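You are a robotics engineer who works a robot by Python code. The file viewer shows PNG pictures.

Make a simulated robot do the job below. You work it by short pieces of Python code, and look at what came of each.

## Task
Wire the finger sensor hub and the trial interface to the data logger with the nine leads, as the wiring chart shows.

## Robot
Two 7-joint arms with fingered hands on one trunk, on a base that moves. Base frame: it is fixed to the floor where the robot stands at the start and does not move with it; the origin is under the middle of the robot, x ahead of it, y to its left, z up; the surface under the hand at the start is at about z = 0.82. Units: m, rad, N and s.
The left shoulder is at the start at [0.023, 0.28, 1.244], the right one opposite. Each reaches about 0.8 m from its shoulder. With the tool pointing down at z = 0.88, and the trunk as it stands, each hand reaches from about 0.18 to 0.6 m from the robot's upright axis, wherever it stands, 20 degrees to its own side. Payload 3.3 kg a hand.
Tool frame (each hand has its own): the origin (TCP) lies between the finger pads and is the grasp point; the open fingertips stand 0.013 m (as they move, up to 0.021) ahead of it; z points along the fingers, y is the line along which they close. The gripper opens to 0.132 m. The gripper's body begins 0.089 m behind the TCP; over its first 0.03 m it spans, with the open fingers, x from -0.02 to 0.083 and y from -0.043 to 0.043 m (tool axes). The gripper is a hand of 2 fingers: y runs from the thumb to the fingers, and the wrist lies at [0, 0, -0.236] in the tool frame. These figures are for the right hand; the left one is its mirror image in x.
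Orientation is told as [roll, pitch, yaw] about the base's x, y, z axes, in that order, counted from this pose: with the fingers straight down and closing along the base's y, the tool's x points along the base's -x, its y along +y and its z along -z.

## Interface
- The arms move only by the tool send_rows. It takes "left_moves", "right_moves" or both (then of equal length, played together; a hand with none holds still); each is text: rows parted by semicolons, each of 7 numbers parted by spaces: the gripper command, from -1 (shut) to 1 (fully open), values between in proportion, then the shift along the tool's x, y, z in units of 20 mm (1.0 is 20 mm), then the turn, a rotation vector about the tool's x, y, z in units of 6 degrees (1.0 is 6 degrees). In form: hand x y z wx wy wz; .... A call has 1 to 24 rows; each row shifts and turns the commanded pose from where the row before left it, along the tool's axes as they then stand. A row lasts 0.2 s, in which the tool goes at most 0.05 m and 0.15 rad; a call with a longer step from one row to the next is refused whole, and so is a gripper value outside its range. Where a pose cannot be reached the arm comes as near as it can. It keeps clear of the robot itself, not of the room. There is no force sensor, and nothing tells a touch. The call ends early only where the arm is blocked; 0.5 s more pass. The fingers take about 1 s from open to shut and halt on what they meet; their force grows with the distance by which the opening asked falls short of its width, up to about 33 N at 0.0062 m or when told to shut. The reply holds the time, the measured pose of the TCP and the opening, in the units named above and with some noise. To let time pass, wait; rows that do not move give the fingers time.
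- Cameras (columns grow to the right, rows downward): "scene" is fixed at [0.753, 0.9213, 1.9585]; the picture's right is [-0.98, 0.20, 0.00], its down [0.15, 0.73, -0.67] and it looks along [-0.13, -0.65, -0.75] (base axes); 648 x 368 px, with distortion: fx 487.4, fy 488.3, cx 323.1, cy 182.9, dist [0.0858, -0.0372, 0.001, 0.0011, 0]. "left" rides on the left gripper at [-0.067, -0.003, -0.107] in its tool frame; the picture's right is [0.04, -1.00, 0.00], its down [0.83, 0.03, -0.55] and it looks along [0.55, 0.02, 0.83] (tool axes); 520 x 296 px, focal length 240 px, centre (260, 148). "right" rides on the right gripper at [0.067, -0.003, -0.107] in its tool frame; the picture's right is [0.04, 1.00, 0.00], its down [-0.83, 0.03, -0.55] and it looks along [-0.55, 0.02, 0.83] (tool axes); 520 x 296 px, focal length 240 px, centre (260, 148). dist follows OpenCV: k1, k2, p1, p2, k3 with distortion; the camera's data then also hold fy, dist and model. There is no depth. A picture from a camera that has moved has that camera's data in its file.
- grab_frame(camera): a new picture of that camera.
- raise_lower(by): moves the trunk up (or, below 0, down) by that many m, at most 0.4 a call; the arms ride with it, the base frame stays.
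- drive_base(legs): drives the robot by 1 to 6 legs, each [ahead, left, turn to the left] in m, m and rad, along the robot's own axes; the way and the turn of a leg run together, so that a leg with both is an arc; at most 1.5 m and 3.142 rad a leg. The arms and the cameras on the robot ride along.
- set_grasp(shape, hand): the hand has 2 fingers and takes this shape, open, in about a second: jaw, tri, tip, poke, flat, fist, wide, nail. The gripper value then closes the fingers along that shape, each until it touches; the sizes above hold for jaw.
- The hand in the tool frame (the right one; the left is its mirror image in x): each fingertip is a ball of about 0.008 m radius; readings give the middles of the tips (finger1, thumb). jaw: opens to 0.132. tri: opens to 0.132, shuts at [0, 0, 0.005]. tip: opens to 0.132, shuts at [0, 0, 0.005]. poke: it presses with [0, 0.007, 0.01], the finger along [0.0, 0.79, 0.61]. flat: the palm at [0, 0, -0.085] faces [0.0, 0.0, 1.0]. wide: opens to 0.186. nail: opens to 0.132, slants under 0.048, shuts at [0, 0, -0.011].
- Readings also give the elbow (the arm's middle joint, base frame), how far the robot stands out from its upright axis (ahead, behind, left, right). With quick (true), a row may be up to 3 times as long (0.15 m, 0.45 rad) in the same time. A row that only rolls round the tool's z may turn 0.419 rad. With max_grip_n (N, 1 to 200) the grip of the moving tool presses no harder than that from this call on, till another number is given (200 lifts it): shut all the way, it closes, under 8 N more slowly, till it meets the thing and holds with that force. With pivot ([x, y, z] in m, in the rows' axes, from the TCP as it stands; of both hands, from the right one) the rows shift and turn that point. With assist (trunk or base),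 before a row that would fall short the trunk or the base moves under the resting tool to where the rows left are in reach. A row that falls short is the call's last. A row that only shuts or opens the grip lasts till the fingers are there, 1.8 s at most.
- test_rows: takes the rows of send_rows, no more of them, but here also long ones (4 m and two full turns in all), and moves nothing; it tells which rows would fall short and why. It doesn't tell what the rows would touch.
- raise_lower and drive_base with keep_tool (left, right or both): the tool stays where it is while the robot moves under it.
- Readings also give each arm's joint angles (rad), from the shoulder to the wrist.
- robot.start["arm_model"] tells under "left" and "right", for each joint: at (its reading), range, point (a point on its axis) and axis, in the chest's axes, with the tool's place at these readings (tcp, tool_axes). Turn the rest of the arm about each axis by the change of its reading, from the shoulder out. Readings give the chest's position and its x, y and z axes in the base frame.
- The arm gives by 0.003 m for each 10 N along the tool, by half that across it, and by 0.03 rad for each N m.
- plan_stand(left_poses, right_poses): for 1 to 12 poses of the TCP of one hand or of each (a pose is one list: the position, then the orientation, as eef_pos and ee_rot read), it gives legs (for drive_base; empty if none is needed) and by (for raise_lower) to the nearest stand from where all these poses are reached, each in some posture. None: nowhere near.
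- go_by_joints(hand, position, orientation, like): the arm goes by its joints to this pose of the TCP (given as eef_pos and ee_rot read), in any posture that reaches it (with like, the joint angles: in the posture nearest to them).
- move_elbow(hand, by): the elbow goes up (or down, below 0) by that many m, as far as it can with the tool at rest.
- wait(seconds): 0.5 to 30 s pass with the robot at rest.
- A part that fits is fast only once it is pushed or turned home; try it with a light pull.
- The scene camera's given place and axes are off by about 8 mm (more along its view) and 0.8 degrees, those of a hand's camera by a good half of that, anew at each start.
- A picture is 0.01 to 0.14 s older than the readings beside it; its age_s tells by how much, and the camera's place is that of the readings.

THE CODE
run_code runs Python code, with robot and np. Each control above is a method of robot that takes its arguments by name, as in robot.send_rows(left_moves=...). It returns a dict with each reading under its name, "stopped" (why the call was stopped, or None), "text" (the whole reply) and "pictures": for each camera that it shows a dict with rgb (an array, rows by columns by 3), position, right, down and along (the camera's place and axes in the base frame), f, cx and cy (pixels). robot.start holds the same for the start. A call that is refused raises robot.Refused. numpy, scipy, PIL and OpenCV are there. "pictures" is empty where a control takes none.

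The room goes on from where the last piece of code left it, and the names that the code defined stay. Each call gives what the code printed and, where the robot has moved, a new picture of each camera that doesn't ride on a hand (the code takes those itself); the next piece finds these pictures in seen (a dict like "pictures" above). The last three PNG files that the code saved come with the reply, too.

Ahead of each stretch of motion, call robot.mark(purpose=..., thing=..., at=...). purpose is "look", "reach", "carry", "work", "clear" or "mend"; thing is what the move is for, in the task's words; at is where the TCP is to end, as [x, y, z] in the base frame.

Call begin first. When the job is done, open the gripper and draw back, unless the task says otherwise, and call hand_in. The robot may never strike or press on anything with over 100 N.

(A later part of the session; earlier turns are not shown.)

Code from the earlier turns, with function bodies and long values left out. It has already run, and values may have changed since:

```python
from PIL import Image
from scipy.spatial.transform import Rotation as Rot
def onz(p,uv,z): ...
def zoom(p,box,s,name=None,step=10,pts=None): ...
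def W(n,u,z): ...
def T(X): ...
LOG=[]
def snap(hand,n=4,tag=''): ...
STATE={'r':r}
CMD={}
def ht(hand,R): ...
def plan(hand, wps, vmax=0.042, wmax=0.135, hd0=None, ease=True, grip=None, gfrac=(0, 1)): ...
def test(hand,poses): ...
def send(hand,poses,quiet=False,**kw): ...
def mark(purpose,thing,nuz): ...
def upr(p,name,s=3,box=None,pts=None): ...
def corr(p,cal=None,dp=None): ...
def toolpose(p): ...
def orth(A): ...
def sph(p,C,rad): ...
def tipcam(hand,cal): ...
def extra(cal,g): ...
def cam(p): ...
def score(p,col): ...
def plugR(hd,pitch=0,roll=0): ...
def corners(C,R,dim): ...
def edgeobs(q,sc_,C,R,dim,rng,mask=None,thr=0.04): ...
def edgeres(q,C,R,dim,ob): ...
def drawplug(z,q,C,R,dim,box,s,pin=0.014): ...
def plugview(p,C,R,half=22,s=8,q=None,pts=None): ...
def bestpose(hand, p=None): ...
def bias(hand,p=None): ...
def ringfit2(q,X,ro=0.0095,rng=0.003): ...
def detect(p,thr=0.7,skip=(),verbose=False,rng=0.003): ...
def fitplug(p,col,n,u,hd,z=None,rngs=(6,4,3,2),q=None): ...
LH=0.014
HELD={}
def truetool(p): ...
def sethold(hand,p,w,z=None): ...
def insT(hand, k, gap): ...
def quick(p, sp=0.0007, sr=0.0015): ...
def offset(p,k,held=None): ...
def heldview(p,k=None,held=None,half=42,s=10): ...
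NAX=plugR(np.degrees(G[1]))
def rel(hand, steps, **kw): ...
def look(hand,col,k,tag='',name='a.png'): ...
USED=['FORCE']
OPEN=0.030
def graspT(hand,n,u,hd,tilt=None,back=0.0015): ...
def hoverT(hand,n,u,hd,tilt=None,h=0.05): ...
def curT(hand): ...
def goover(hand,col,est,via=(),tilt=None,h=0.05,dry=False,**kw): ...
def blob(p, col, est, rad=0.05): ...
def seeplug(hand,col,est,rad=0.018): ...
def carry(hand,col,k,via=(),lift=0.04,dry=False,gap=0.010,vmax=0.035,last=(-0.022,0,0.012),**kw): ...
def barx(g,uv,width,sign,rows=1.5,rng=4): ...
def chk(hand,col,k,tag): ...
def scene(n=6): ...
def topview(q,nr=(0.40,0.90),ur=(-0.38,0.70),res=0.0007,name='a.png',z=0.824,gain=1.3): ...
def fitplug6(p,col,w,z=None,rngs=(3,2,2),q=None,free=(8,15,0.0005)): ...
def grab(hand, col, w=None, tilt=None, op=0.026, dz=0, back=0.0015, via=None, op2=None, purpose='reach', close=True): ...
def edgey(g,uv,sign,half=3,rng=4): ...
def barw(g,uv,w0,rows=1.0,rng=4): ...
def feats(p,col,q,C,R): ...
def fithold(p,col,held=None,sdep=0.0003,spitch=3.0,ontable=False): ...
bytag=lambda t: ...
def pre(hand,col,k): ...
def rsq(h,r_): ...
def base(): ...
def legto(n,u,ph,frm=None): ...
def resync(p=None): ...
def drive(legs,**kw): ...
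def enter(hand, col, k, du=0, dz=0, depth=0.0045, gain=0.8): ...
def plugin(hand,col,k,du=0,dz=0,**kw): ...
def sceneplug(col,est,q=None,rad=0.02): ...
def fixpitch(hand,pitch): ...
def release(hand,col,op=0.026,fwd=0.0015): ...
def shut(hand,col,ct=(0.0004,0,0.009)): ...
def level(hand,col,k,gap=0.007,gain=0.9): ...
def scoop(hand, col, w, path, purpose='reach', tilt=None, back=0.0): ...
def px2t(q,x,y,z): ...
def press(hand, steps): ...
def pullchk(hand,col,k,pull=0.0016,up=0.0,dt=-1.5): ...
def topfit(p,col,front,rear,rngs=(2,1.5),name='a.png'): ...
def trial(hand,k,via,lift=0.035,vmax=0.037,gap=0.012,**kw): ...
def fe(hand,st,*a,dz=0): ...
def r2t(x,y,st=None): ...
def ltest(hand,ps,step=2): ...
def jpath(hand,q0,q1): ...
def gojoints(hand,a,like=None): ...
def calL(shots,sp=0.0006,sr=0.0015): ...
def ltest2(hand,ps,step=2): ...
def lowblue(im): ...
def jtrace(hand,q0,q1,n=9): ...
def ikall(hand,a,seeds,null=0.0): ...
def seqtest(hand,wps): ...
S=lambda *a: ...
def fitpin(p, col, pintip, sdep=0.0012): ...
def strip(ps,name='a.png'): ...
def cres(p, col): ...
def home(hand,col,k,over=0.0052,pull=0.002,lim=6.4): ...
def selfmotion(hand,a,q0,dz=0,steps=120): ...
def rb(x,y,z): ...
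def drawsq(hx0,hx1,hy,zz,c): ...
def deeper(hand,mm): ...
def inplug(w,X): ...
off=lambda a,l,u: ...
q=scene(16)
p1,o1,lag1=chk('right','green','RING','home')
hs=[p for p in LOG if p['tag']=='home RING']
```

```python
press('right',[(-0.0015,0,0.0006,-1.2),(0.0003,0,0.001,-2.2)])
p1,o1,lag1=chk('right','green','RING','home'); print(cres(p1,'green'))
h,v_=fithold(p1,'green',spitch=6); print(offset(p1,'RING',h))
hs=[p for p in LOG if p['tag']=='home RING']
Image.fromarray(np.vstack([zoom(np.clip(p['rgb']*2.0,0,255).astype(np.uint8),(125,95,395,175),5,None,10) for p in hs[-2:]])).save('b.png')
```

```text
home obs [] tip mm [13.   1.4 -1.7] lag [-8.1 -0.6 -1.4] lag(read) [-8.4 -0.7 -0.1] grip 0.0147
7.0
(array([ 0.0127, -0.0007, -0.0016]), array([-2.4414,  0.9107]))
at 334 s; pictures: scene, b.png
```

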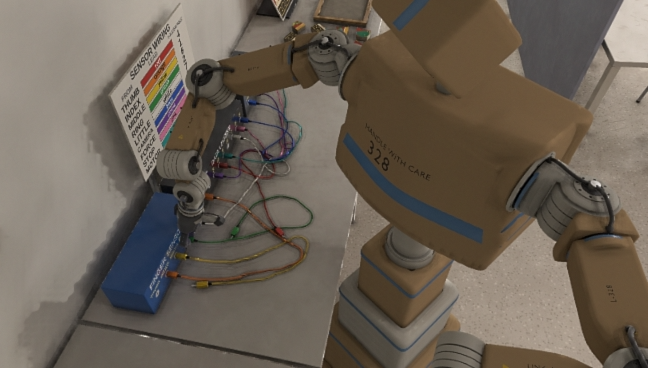

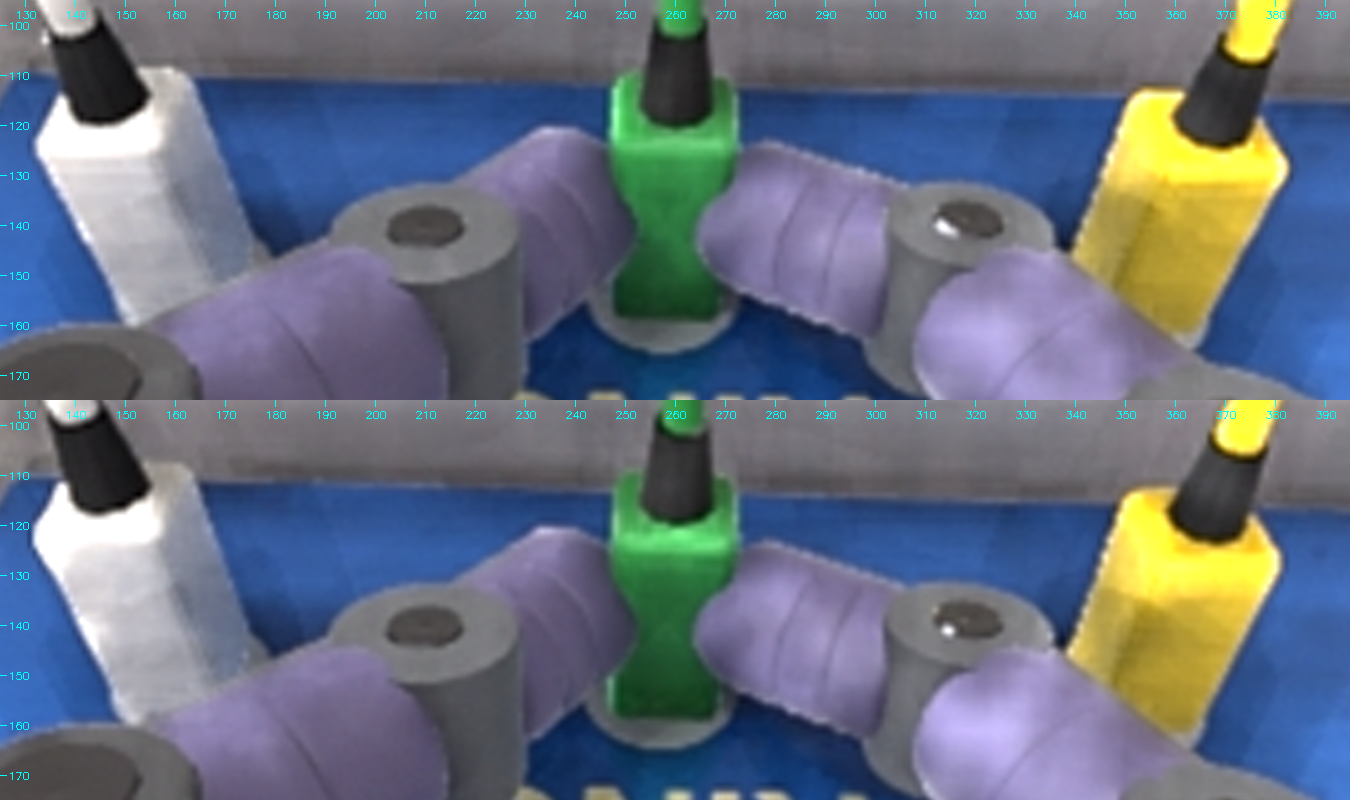

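```python
X,R=CMD['right']; Ct,Rt=HELD['right']; nose=X+R@(Ct+Rt[:,0]*LH); D=Rot.from_euler('z',np.radians(2.0)).as_matrix()
send('right',[(nose+NAX@np.array([0,-0.0005,0])+D@(X-nose),D@R,0.0)],quiet=True)
p1,o1,lag1=chk('right','green','RING','home'); print(cres(p1,'green')); h,v_=fithold(p1,'green',spitch=6); print(offset(p1,'RING',h))
STATE['home']=(p1,o1,np.array([-0.0083,0,0])); pullchk('right','green','RING',pull=0.0022,up=0.0,dt=-0.5)
hs=[p for p in LOG if p['tag'] in('home RING','pull RING')]
Image.fromarray(np.vstack([zoom(np.clip(p['rgb']*2.0,0,255).astype(np.uint8),(125,95,395,175),5,None,10) for p in hs[-2:]])).save('b.png')
```

```text
home obs [] tip mm [13.3  3.1 -1.9] lag [-7.9  1.3 -1.5] lag(read) [-8.2  0.1  0. ] grip 0.0147
6.7
(array([ 0.0131,  0.0009, -0.0015]), array([-1.5283,  1.1273]))
pull obs [] tip mm [12.2  2.  -1.1] lag [ 2.   0.4 -0.9] lag(read) [ 1.6 -0.1 -1.1] grip 0.0146
ring after pull 6.9
at 336 s; pictures: scene, a.png, b.png
```

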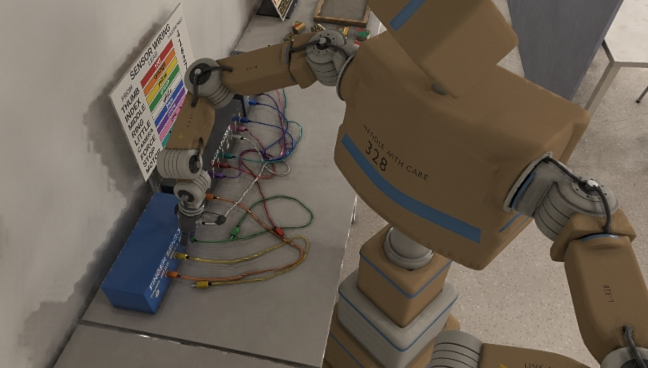

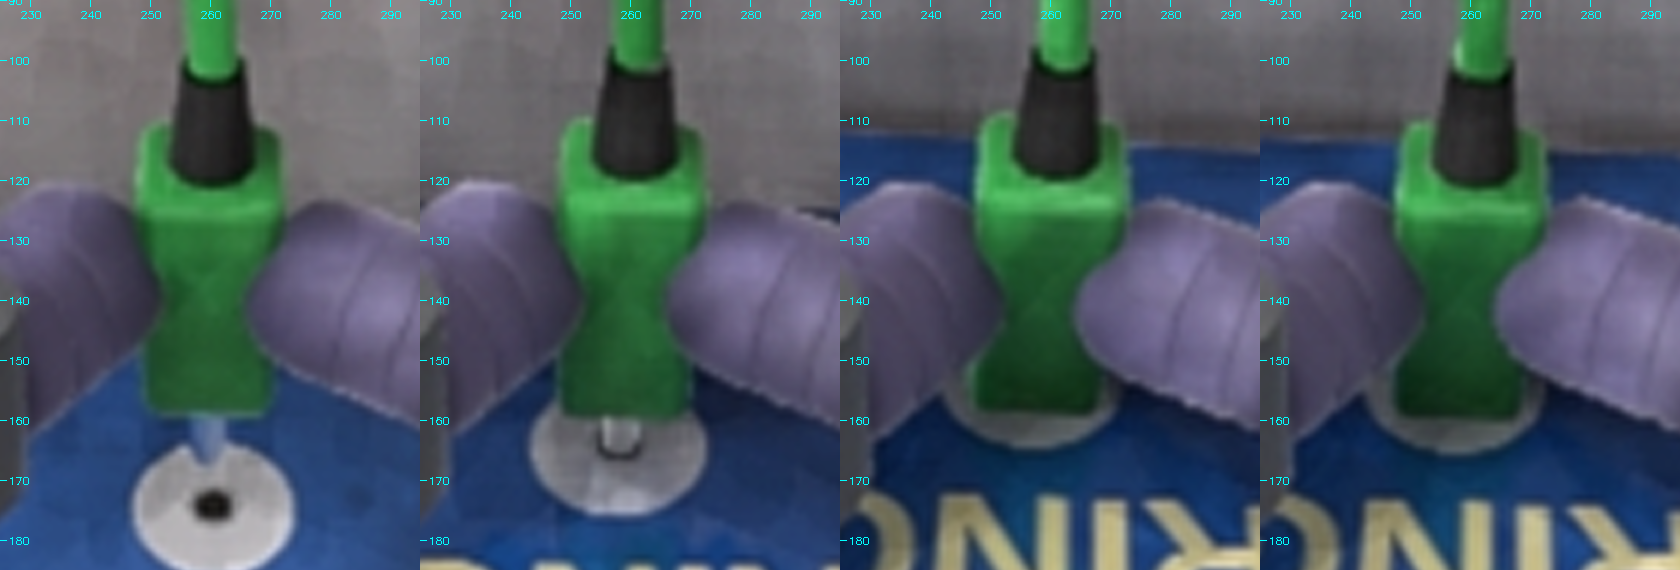

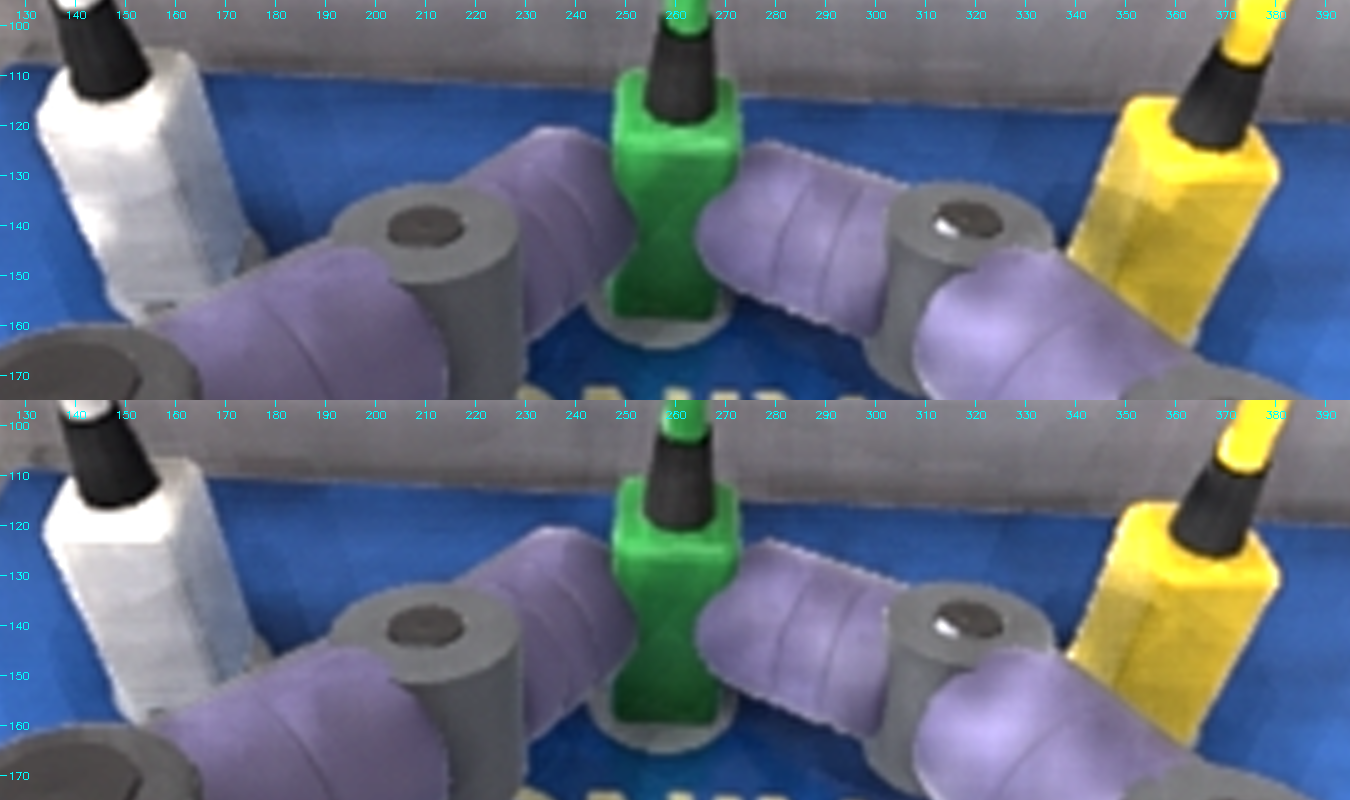

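```python
q=scene(8); e1=sceneplug('green',(0.751,0.404,88),q,0.008); print(e1)
e1=np.array([0.750,0.404,87.]); c=curT('right'); up=c+[-0.010,0,0.028,0,0]
via=[up,(0.78,0.43,0.912,42,17)]
ps=plan('right',via+[hoverT('right',*e1,None,0.048),graspT('right',*e1)]); t=test('right',ps); print(t[:200]); assert t.startswith('every')
up=release('right','green')
w1=goover('right','green',e1,via=via,h=0.048)
```

```text
scene green [ 0.747  0.411 85.   ] [ 0.7478  0.4045 79.4328] 0.14
[ 0.7478  0.4045 79.4328]
every row is in reach
right fingertips at the last pose, as now bent (base frame): [[0.837, 0.092, 0.833], [0.857, 0.083, 0.832]]
right t 340.1 pos [0.7494 0.3902 0.883 ] hd,tilt [87.1 18.4] meas-cmd mm [ 0.7  1.4 -0.4] deg [0.4 0.1 0.1] grip 0.0283 q [ 0.94  1.44 -1.76  2.05 -0.5  -0.36 -0.24] stopped None
plug [ 0.7475  0.4065 85.2217] n 60 rms 0.22 moved [-2.5  2.5 -1.8] obs []
at 340 s; pictures: scene, a.png
```

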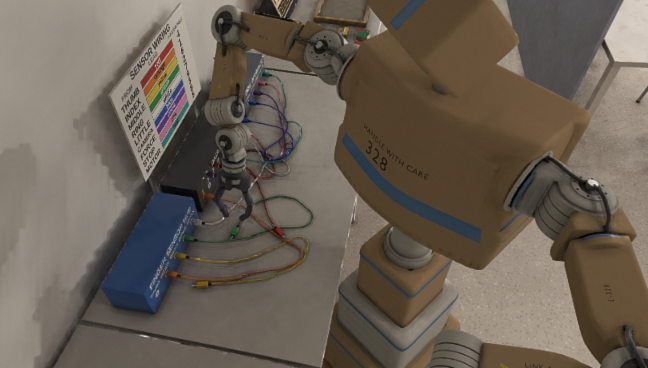

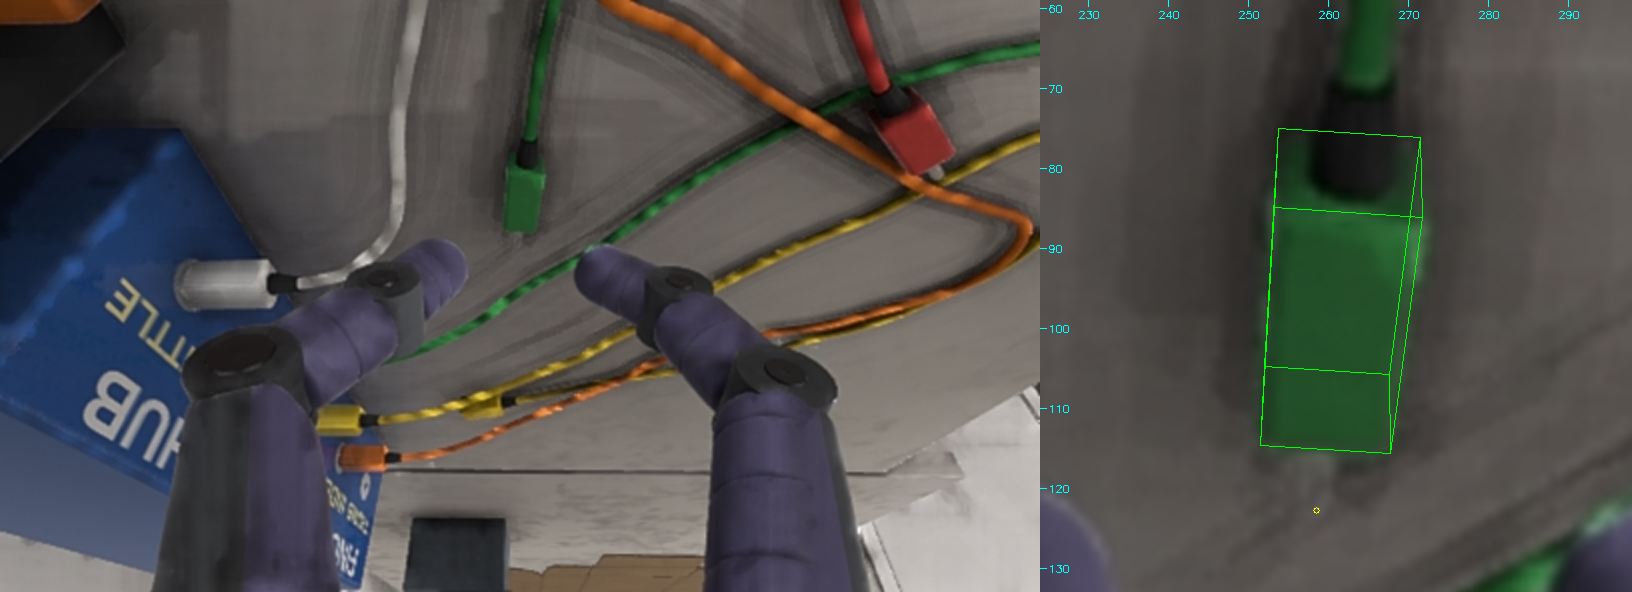

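```python
grab('right','green',w1+[0,0.0003,0],op=0.025)
via=[(0.745,0.375,0.89,65,18),(0.755,0.315,0.91,28,18),(0.785,0.287,0.90,5,18)]
carry('right','green','2',via=via,lift=0.025,gap=0.012,dry=True)
```

```text
bias [-1.5  2.  -0.3]
down: high by mm -0.6 [[-0.0001, 0.0199, 0.005], [0.0001, -0.0213, 0.0056]]
held Ct [0.1 0.9 8. ] yaw -0.7 pitch -0.3 tool z 0.8354 obs [] grip 0.0081 [[-0.0012, 0.012, 0.006], [-0.0004, -0.0108, 0.0043]] {'boot': [263.2, 9.7, 14.7], 'back': [263.8, 5.1, 24.0], 'front': [260.8, 7.6, 21.0], 'yf': [155.4, 8.3], 'yb': [120.2, 20.5]} [ 0.39 -0.41  0.03  0.   -0.  ]
14 every row is in reach
right fingertips at the last pose, as now bent (base frame): [[0.876, -0.043, 0.863], [0.867, -0.064, 0.864]]
at 343 s; pictures: scene, a.png
```

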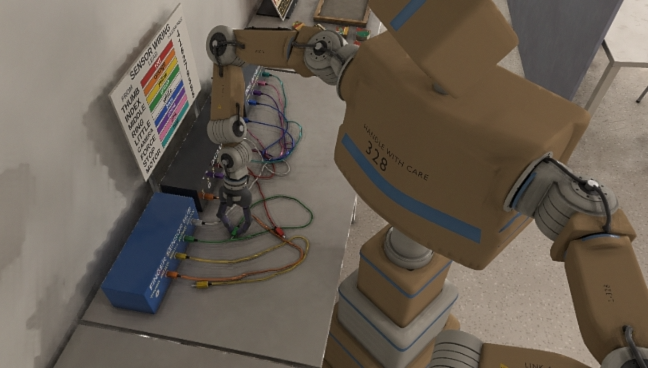

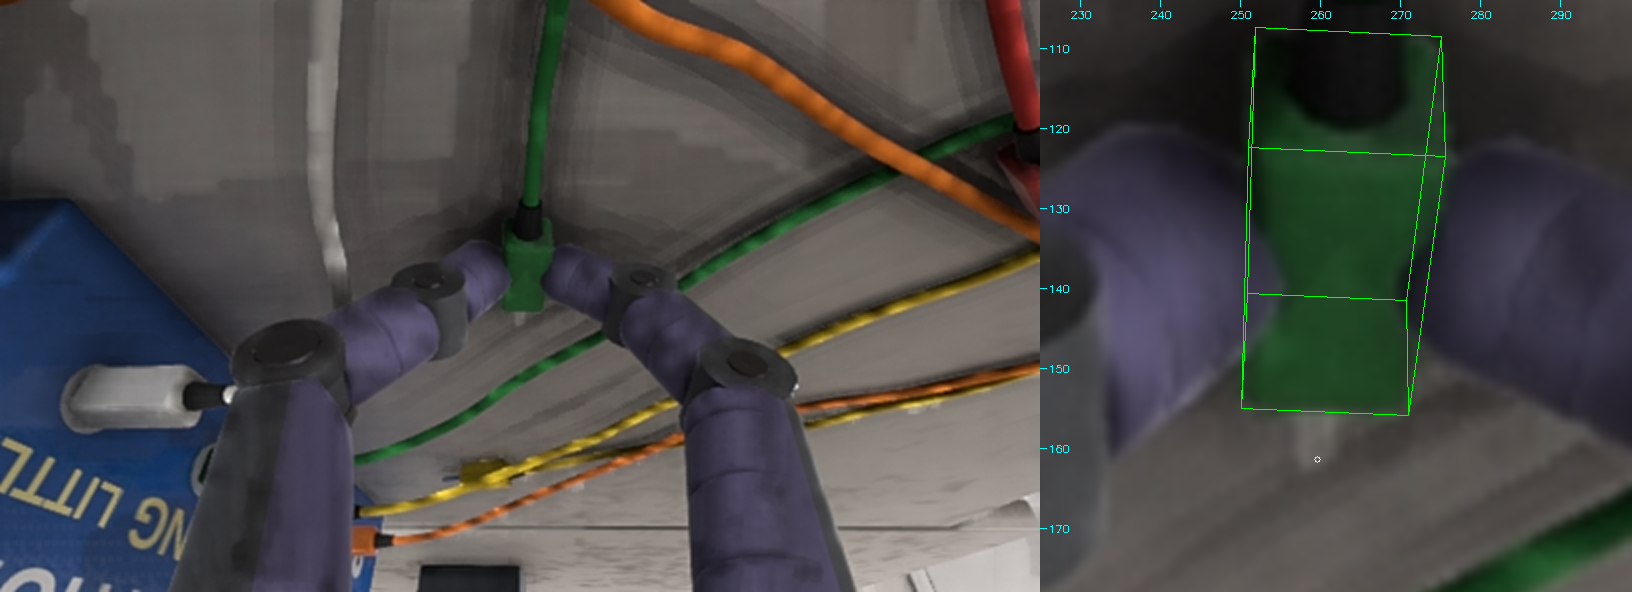

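```python
via=[(0.735,0.375,0.89,62,18),(0.745,0.315,0.91,25,18),(0.785,0.287,0.90,5,18)]
carry('right','green','2',via=via,lift=0.025,gap=0.012)
topview(scene(5),name='b.png');
```

```text
right t 346.6 pos [0.8259 0.282  0.8693] hd,tilt [ 0.8 18.2] meas-cmd mm [0.5 2.5 0.9] deg [-0.1  0.2 -0.1] grip 0.0077 q [ 0.86  1.47 -1.74  2.   -0.65 -0.69  1.25] stopped None
obs ['2'] res 0.02 slip [ 0.1 -0.  -0.   0.1  2.6] tip mm [-11.2   0.7   1.7] ang [-0.   2.6] bias [-0.7  2.6  0.2] dp [-0.5 -0.6 -0.4 -0.   0.1 -0.1]
{'boot': [263.9, 12.5, 14.0], 'back': [263.3, 11.1, 24.4], 'front': [261.0, 5.6, 21.8], 'yf': [156.0, 6.3], 'yb': [119.1, 21.1]} [-0.17  0.18 -0.01 -0.03  0.03] [[0.0007, 0.0132, 0.0051], [-0.0004, -0.0108, 0.0043]]
at 347 s; pictures: scene, a.png, b.png
```

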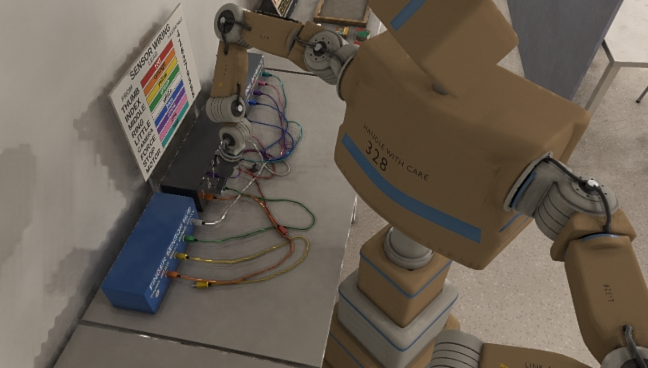

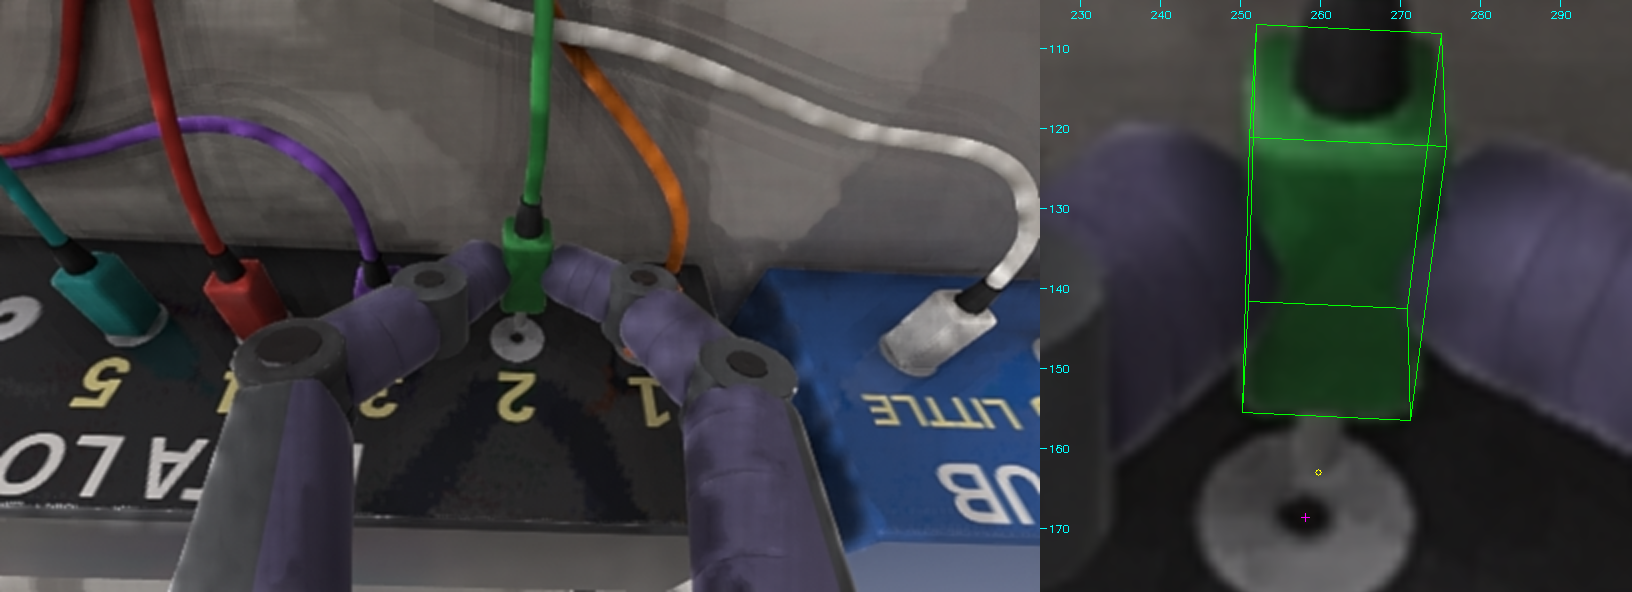

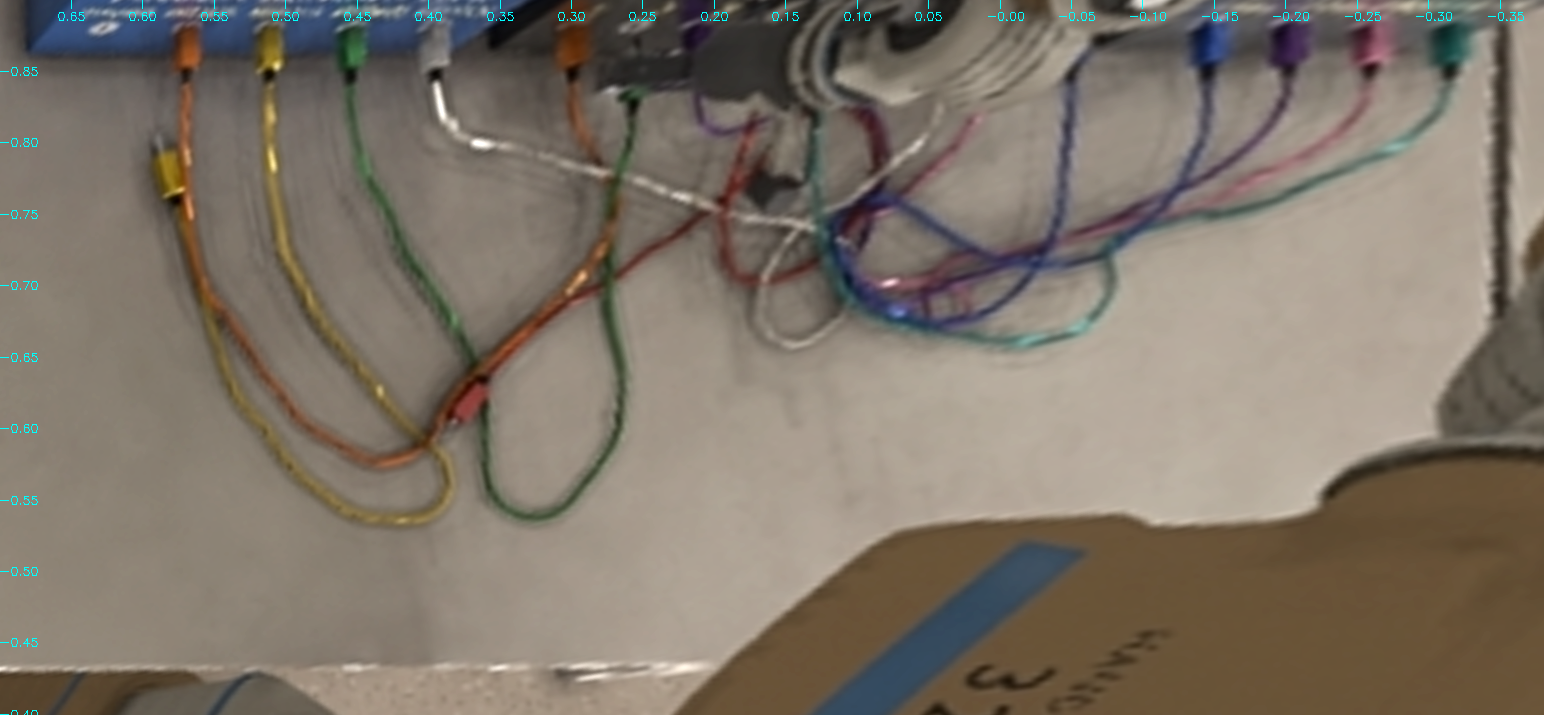

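```python
print(plugin('right','green','2',du=0.0,dz=0.0003,lim=6.7,pull=0.0022))
q=scene(16); topview(q,(0.50,0.86),(0.17,0.65),0.0004,'b.png',gain=1.5);
```

```text
enter obs [] tip mm [ 4.4  1.  -1.5] lag [-0.1  1.1 -1.3] lag(read) [-1.5  1.4 -0. ] grip 0.0077
slip at entry [ 0.2  0.  -0.   0.5  1.9]
home obs [] tip mm [12.1 -1.   0.7] lag [-6.3 -1.1  1.4] lag(read) [-5.4  0.9  1.2] grip 0.0086
ring 6.5
pull obs [] tip mm [11.5 -0.6  0.4] lag [ 2.1 -0.7  0.6] lag(read) [ 3.3 -1.1 -0.3] grip 0.0087
ring after pull 6.8
False
at 350 s; pictures: scene, a.png, b.png
```

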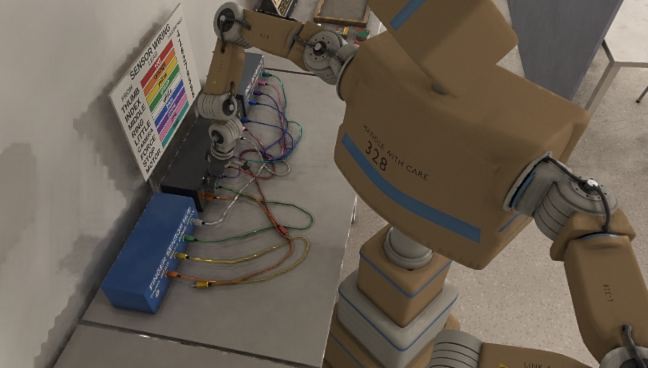

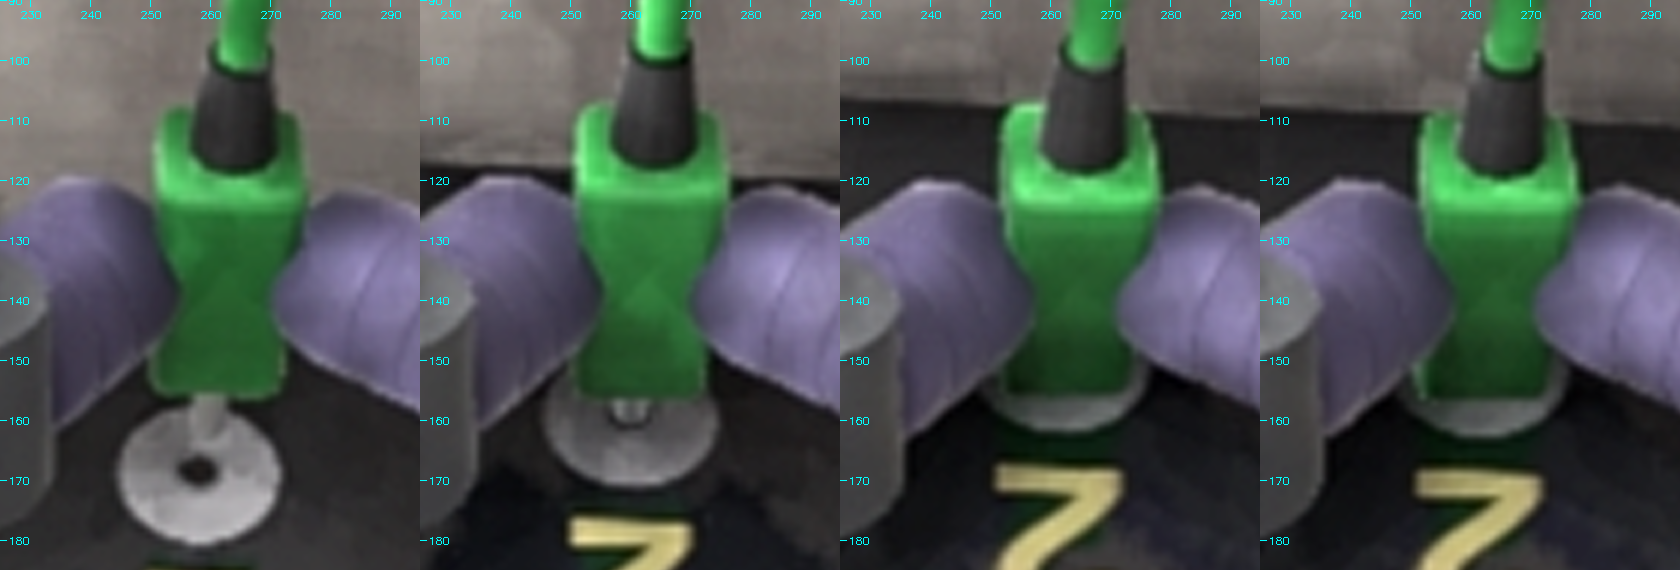

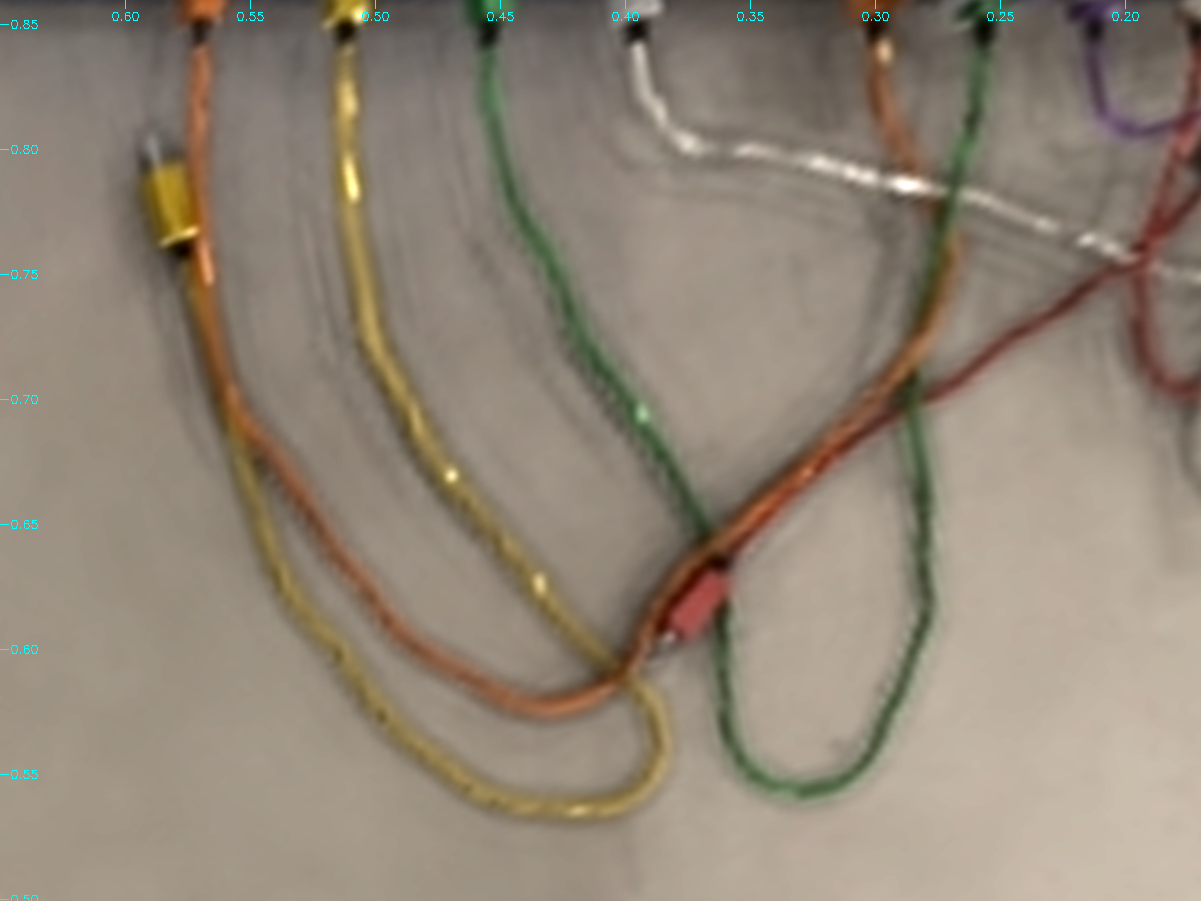

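```python
hs=[p for p in LOG if p['tag'] in('home 2','pull 2')]+[p for p in LOG if p['tag']=='pull 4']
Image.fromarray(np.vstack([zoom(np.clip(p['rgb']*2.0,0,255).astype(np.uint8),(85,95,375,175),5,None,10) for p in hs])).save('b.png')
```

```text
at 350 s; pictures: b.png
```

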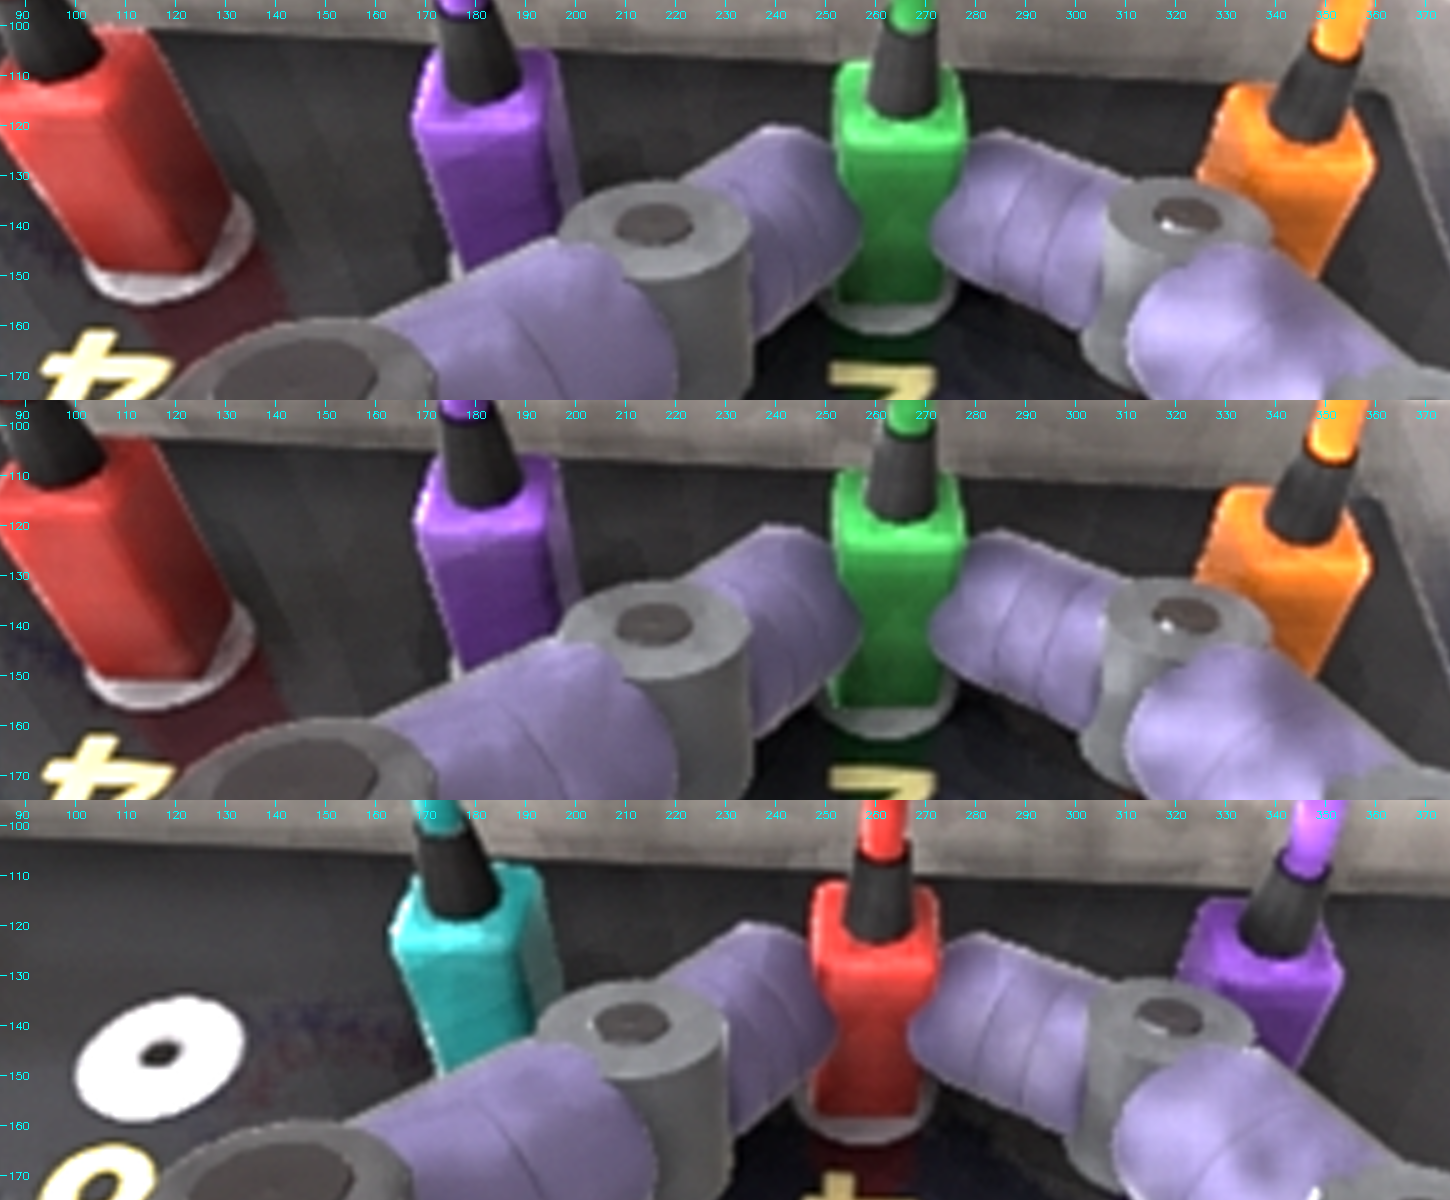

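```python
q=scene(12); ey=np.array([0.779,0.584,17.]); c=curT('right'); up=c+[-0.010,0,0.028,0,0]
hv=hoverT('right',*ey,None,0.052); hv[1]-=0.012
via=[up,(0.78,0.42,0.915,10,18)]
ps=plan('right',via+[hv,graspT('right',*ey)]); t=test('right',ps); print(t[:200]); assert t.startswith('every')
up=release('right','green',op=0.024)
ps=plan('right',via+[hv],grip=OPEN,gfrac=(0.4,1)); mark('reach','yellow lead',graspT('right',*ey)); send('right',ps)
wy=seeplug('right','yellow',ey,0.008)
```

```text
every row is in reach
right fingertips at the last pose, as now bent (base frame): [[0.943, 0.259, 0.831], [0.94, 0.238, 0.833]]
right t 353.4 pos [0.7618 0.571  0.8864] hd,tilt [16.8 17.8] meas-cmd mm [-1.6  3.2 -1. ] deg [ 0.3  0.3 -0.2] grip 0.0285 q [ 1.29  0.59 -1.82  1.6  -1.18 -0.56  1.66] stopped None
plug [ 0.7766  0.581  14.3331] n 57 rms 0.4 moved [-2.4 -3.  -2.7] obs ['THUMB']
at 353 s; pictures: scene, a.png
```

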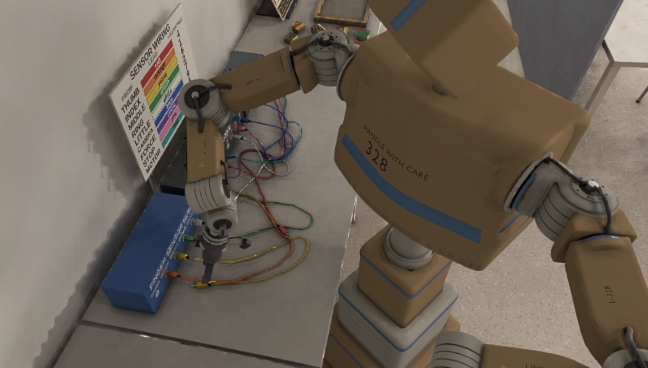

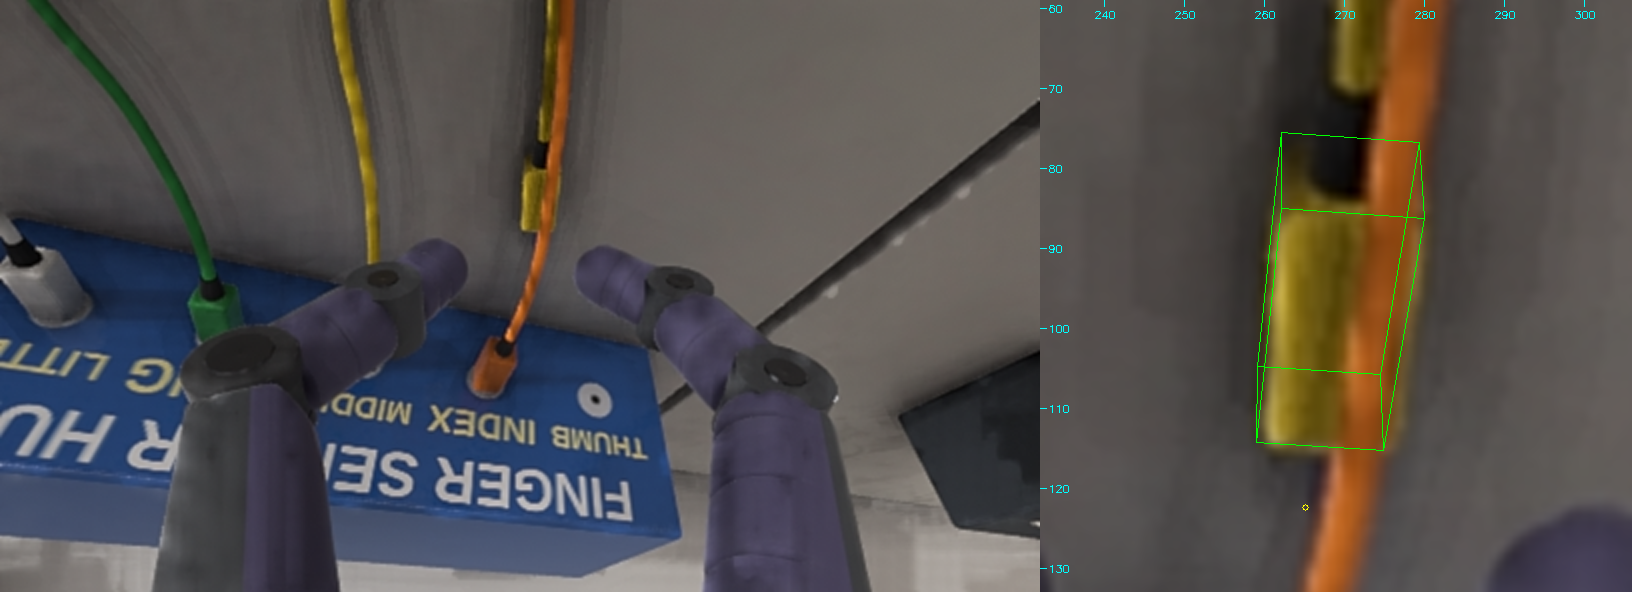

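```python
wy=np.array([0.7770,0.5818,15.3]); p=STATE['over'][0]
for px in [(276,90),(272.5,115)]: print(inplug(wy,onz(cam(p),np.array([px],float),0.852)[0]))
for px in [(182,90),(186,115)]: print(inplug(wy,onz(cam(p),np.array([px],float),0.852)[0]))
scoop('right','yellow',wy,[(-0.006,-0.020,0.038,0.005),(-0.004,-0.020,0.026,0.005),(-0.003,-0.019,0.018,0.005),(-0.003,-0.010,0.017,0.016),(-0.003,0.002,0.016,0.028),(-0.002,0.003,0.013,0.028),(-0.0015,0.002,0.006,0.028),(-0.0012,0.001,0,0.028)])
```

```text
[-25.    1.2]
[-4.3  1.2]
[-20.9 -56. ]
[ -0.  -57.2]
down: high by mm 2.4 [[-0.0002, 0.0232, 0.0046], [-0.0001, -0.0218, 0.0042]]
at 355 s; pictures: scene, a.png
```

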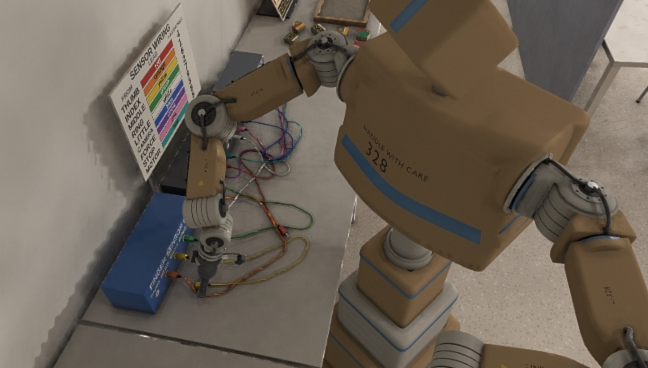

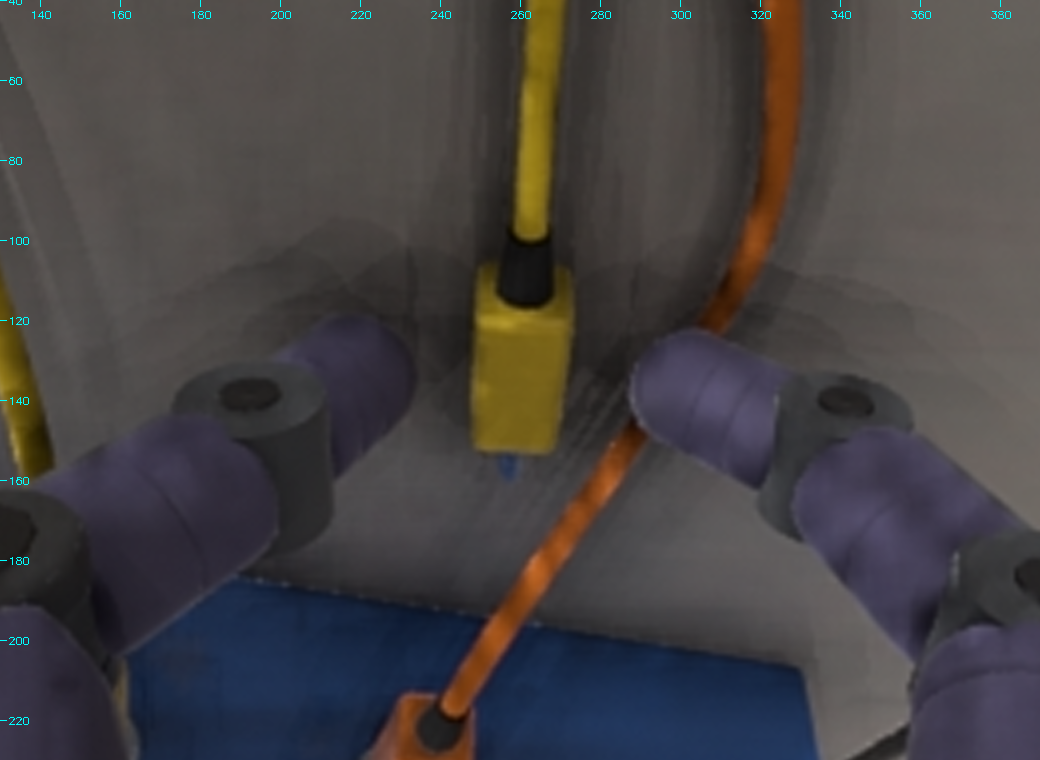

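```python
w_,b=STATE['g']; g=graspT('right',*wy,None,0); g[:3]-=b; g[3]=curT('right')[3]
cs,sn=np.cos(np.radians(g[3])),np.sin(np.radians(g[3])); off=lambda a,l,u:g+[a*cs-l*sn,a*sn+l*cs,u,0,0]; R=CMD['right'][1]
ps=[(W(*off(a,l,u)[:3]),R,o) for a,l,u,o in [(-0.0025,-0.003,0.0008,0.028),(-0.003,-0.0055,0.0003,0.028)]]
r=send('right',ps,quiet=True)
p=snap('right',5,'down'); detect(p,skip=USED); quick(p); Xt,Rt=truetool(p); upr(p,'a.png',3,(110,40,450,296)); print(T(Xt),r['right_fingertips'],list(p['obs']))
for t in STATE['r']['right_fingertips']: X=Xt+Rt@np.array(t); print('ball',inplug(wy,X),round((X[2]-0.822)*1e3,1))
```

```text
[0.776  0.5768 0.8374] [[-0.0002, 0.0229, 0.0062], [-0.0001, -0.0218, 0.0042]] ['THUMB']
ball [-0.3 18.3] 9.6
ball [ -0.9 -26.4] 11.4
at 356 s; pictures: scene, a.png
```

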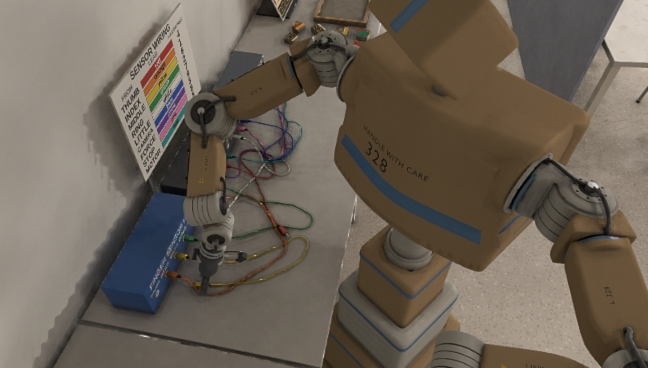

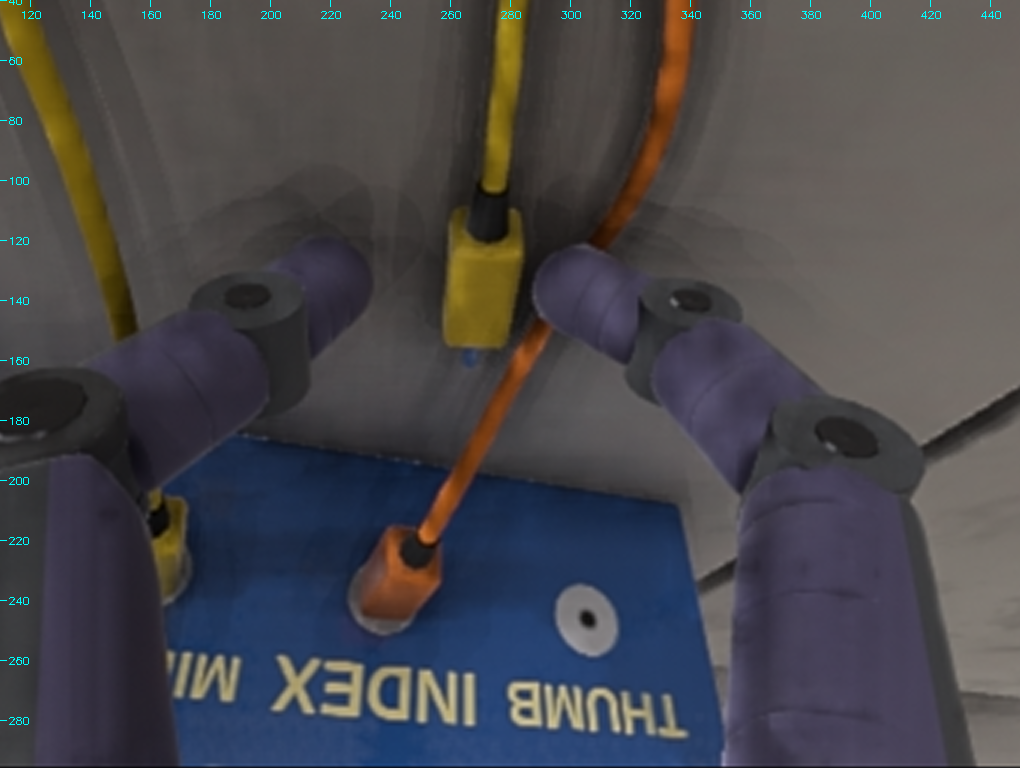

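```python
send('right',[(W(*off(-0.003,-0.0035,0.0)[:3]),R,0.016)],quiet=True)
STATE['g']=(wy,b); shut('right','yellow')
```

```text
held Ct [-3.   0.4 10.8] yaw -1.9 pitch 0.8 tool z 0.8372 obs ['THUMB'] grip 0.0062 [[-0.0003, 0.0129, 0.0044], [-0.0006, -0.0103, 0.0047]] {'boot': [263.0, 15.4, 14.2], 'back': [262.5, 11.8, 24.0], 'front': [259.4, 11.8, 20.5], 'yf': [157.1, 13.7], 'yb': [122.4, 28.8]} [-0.09  0.1  -0.01 -0.    0.  ]
at 358 s; pictures: scene, a.png
```

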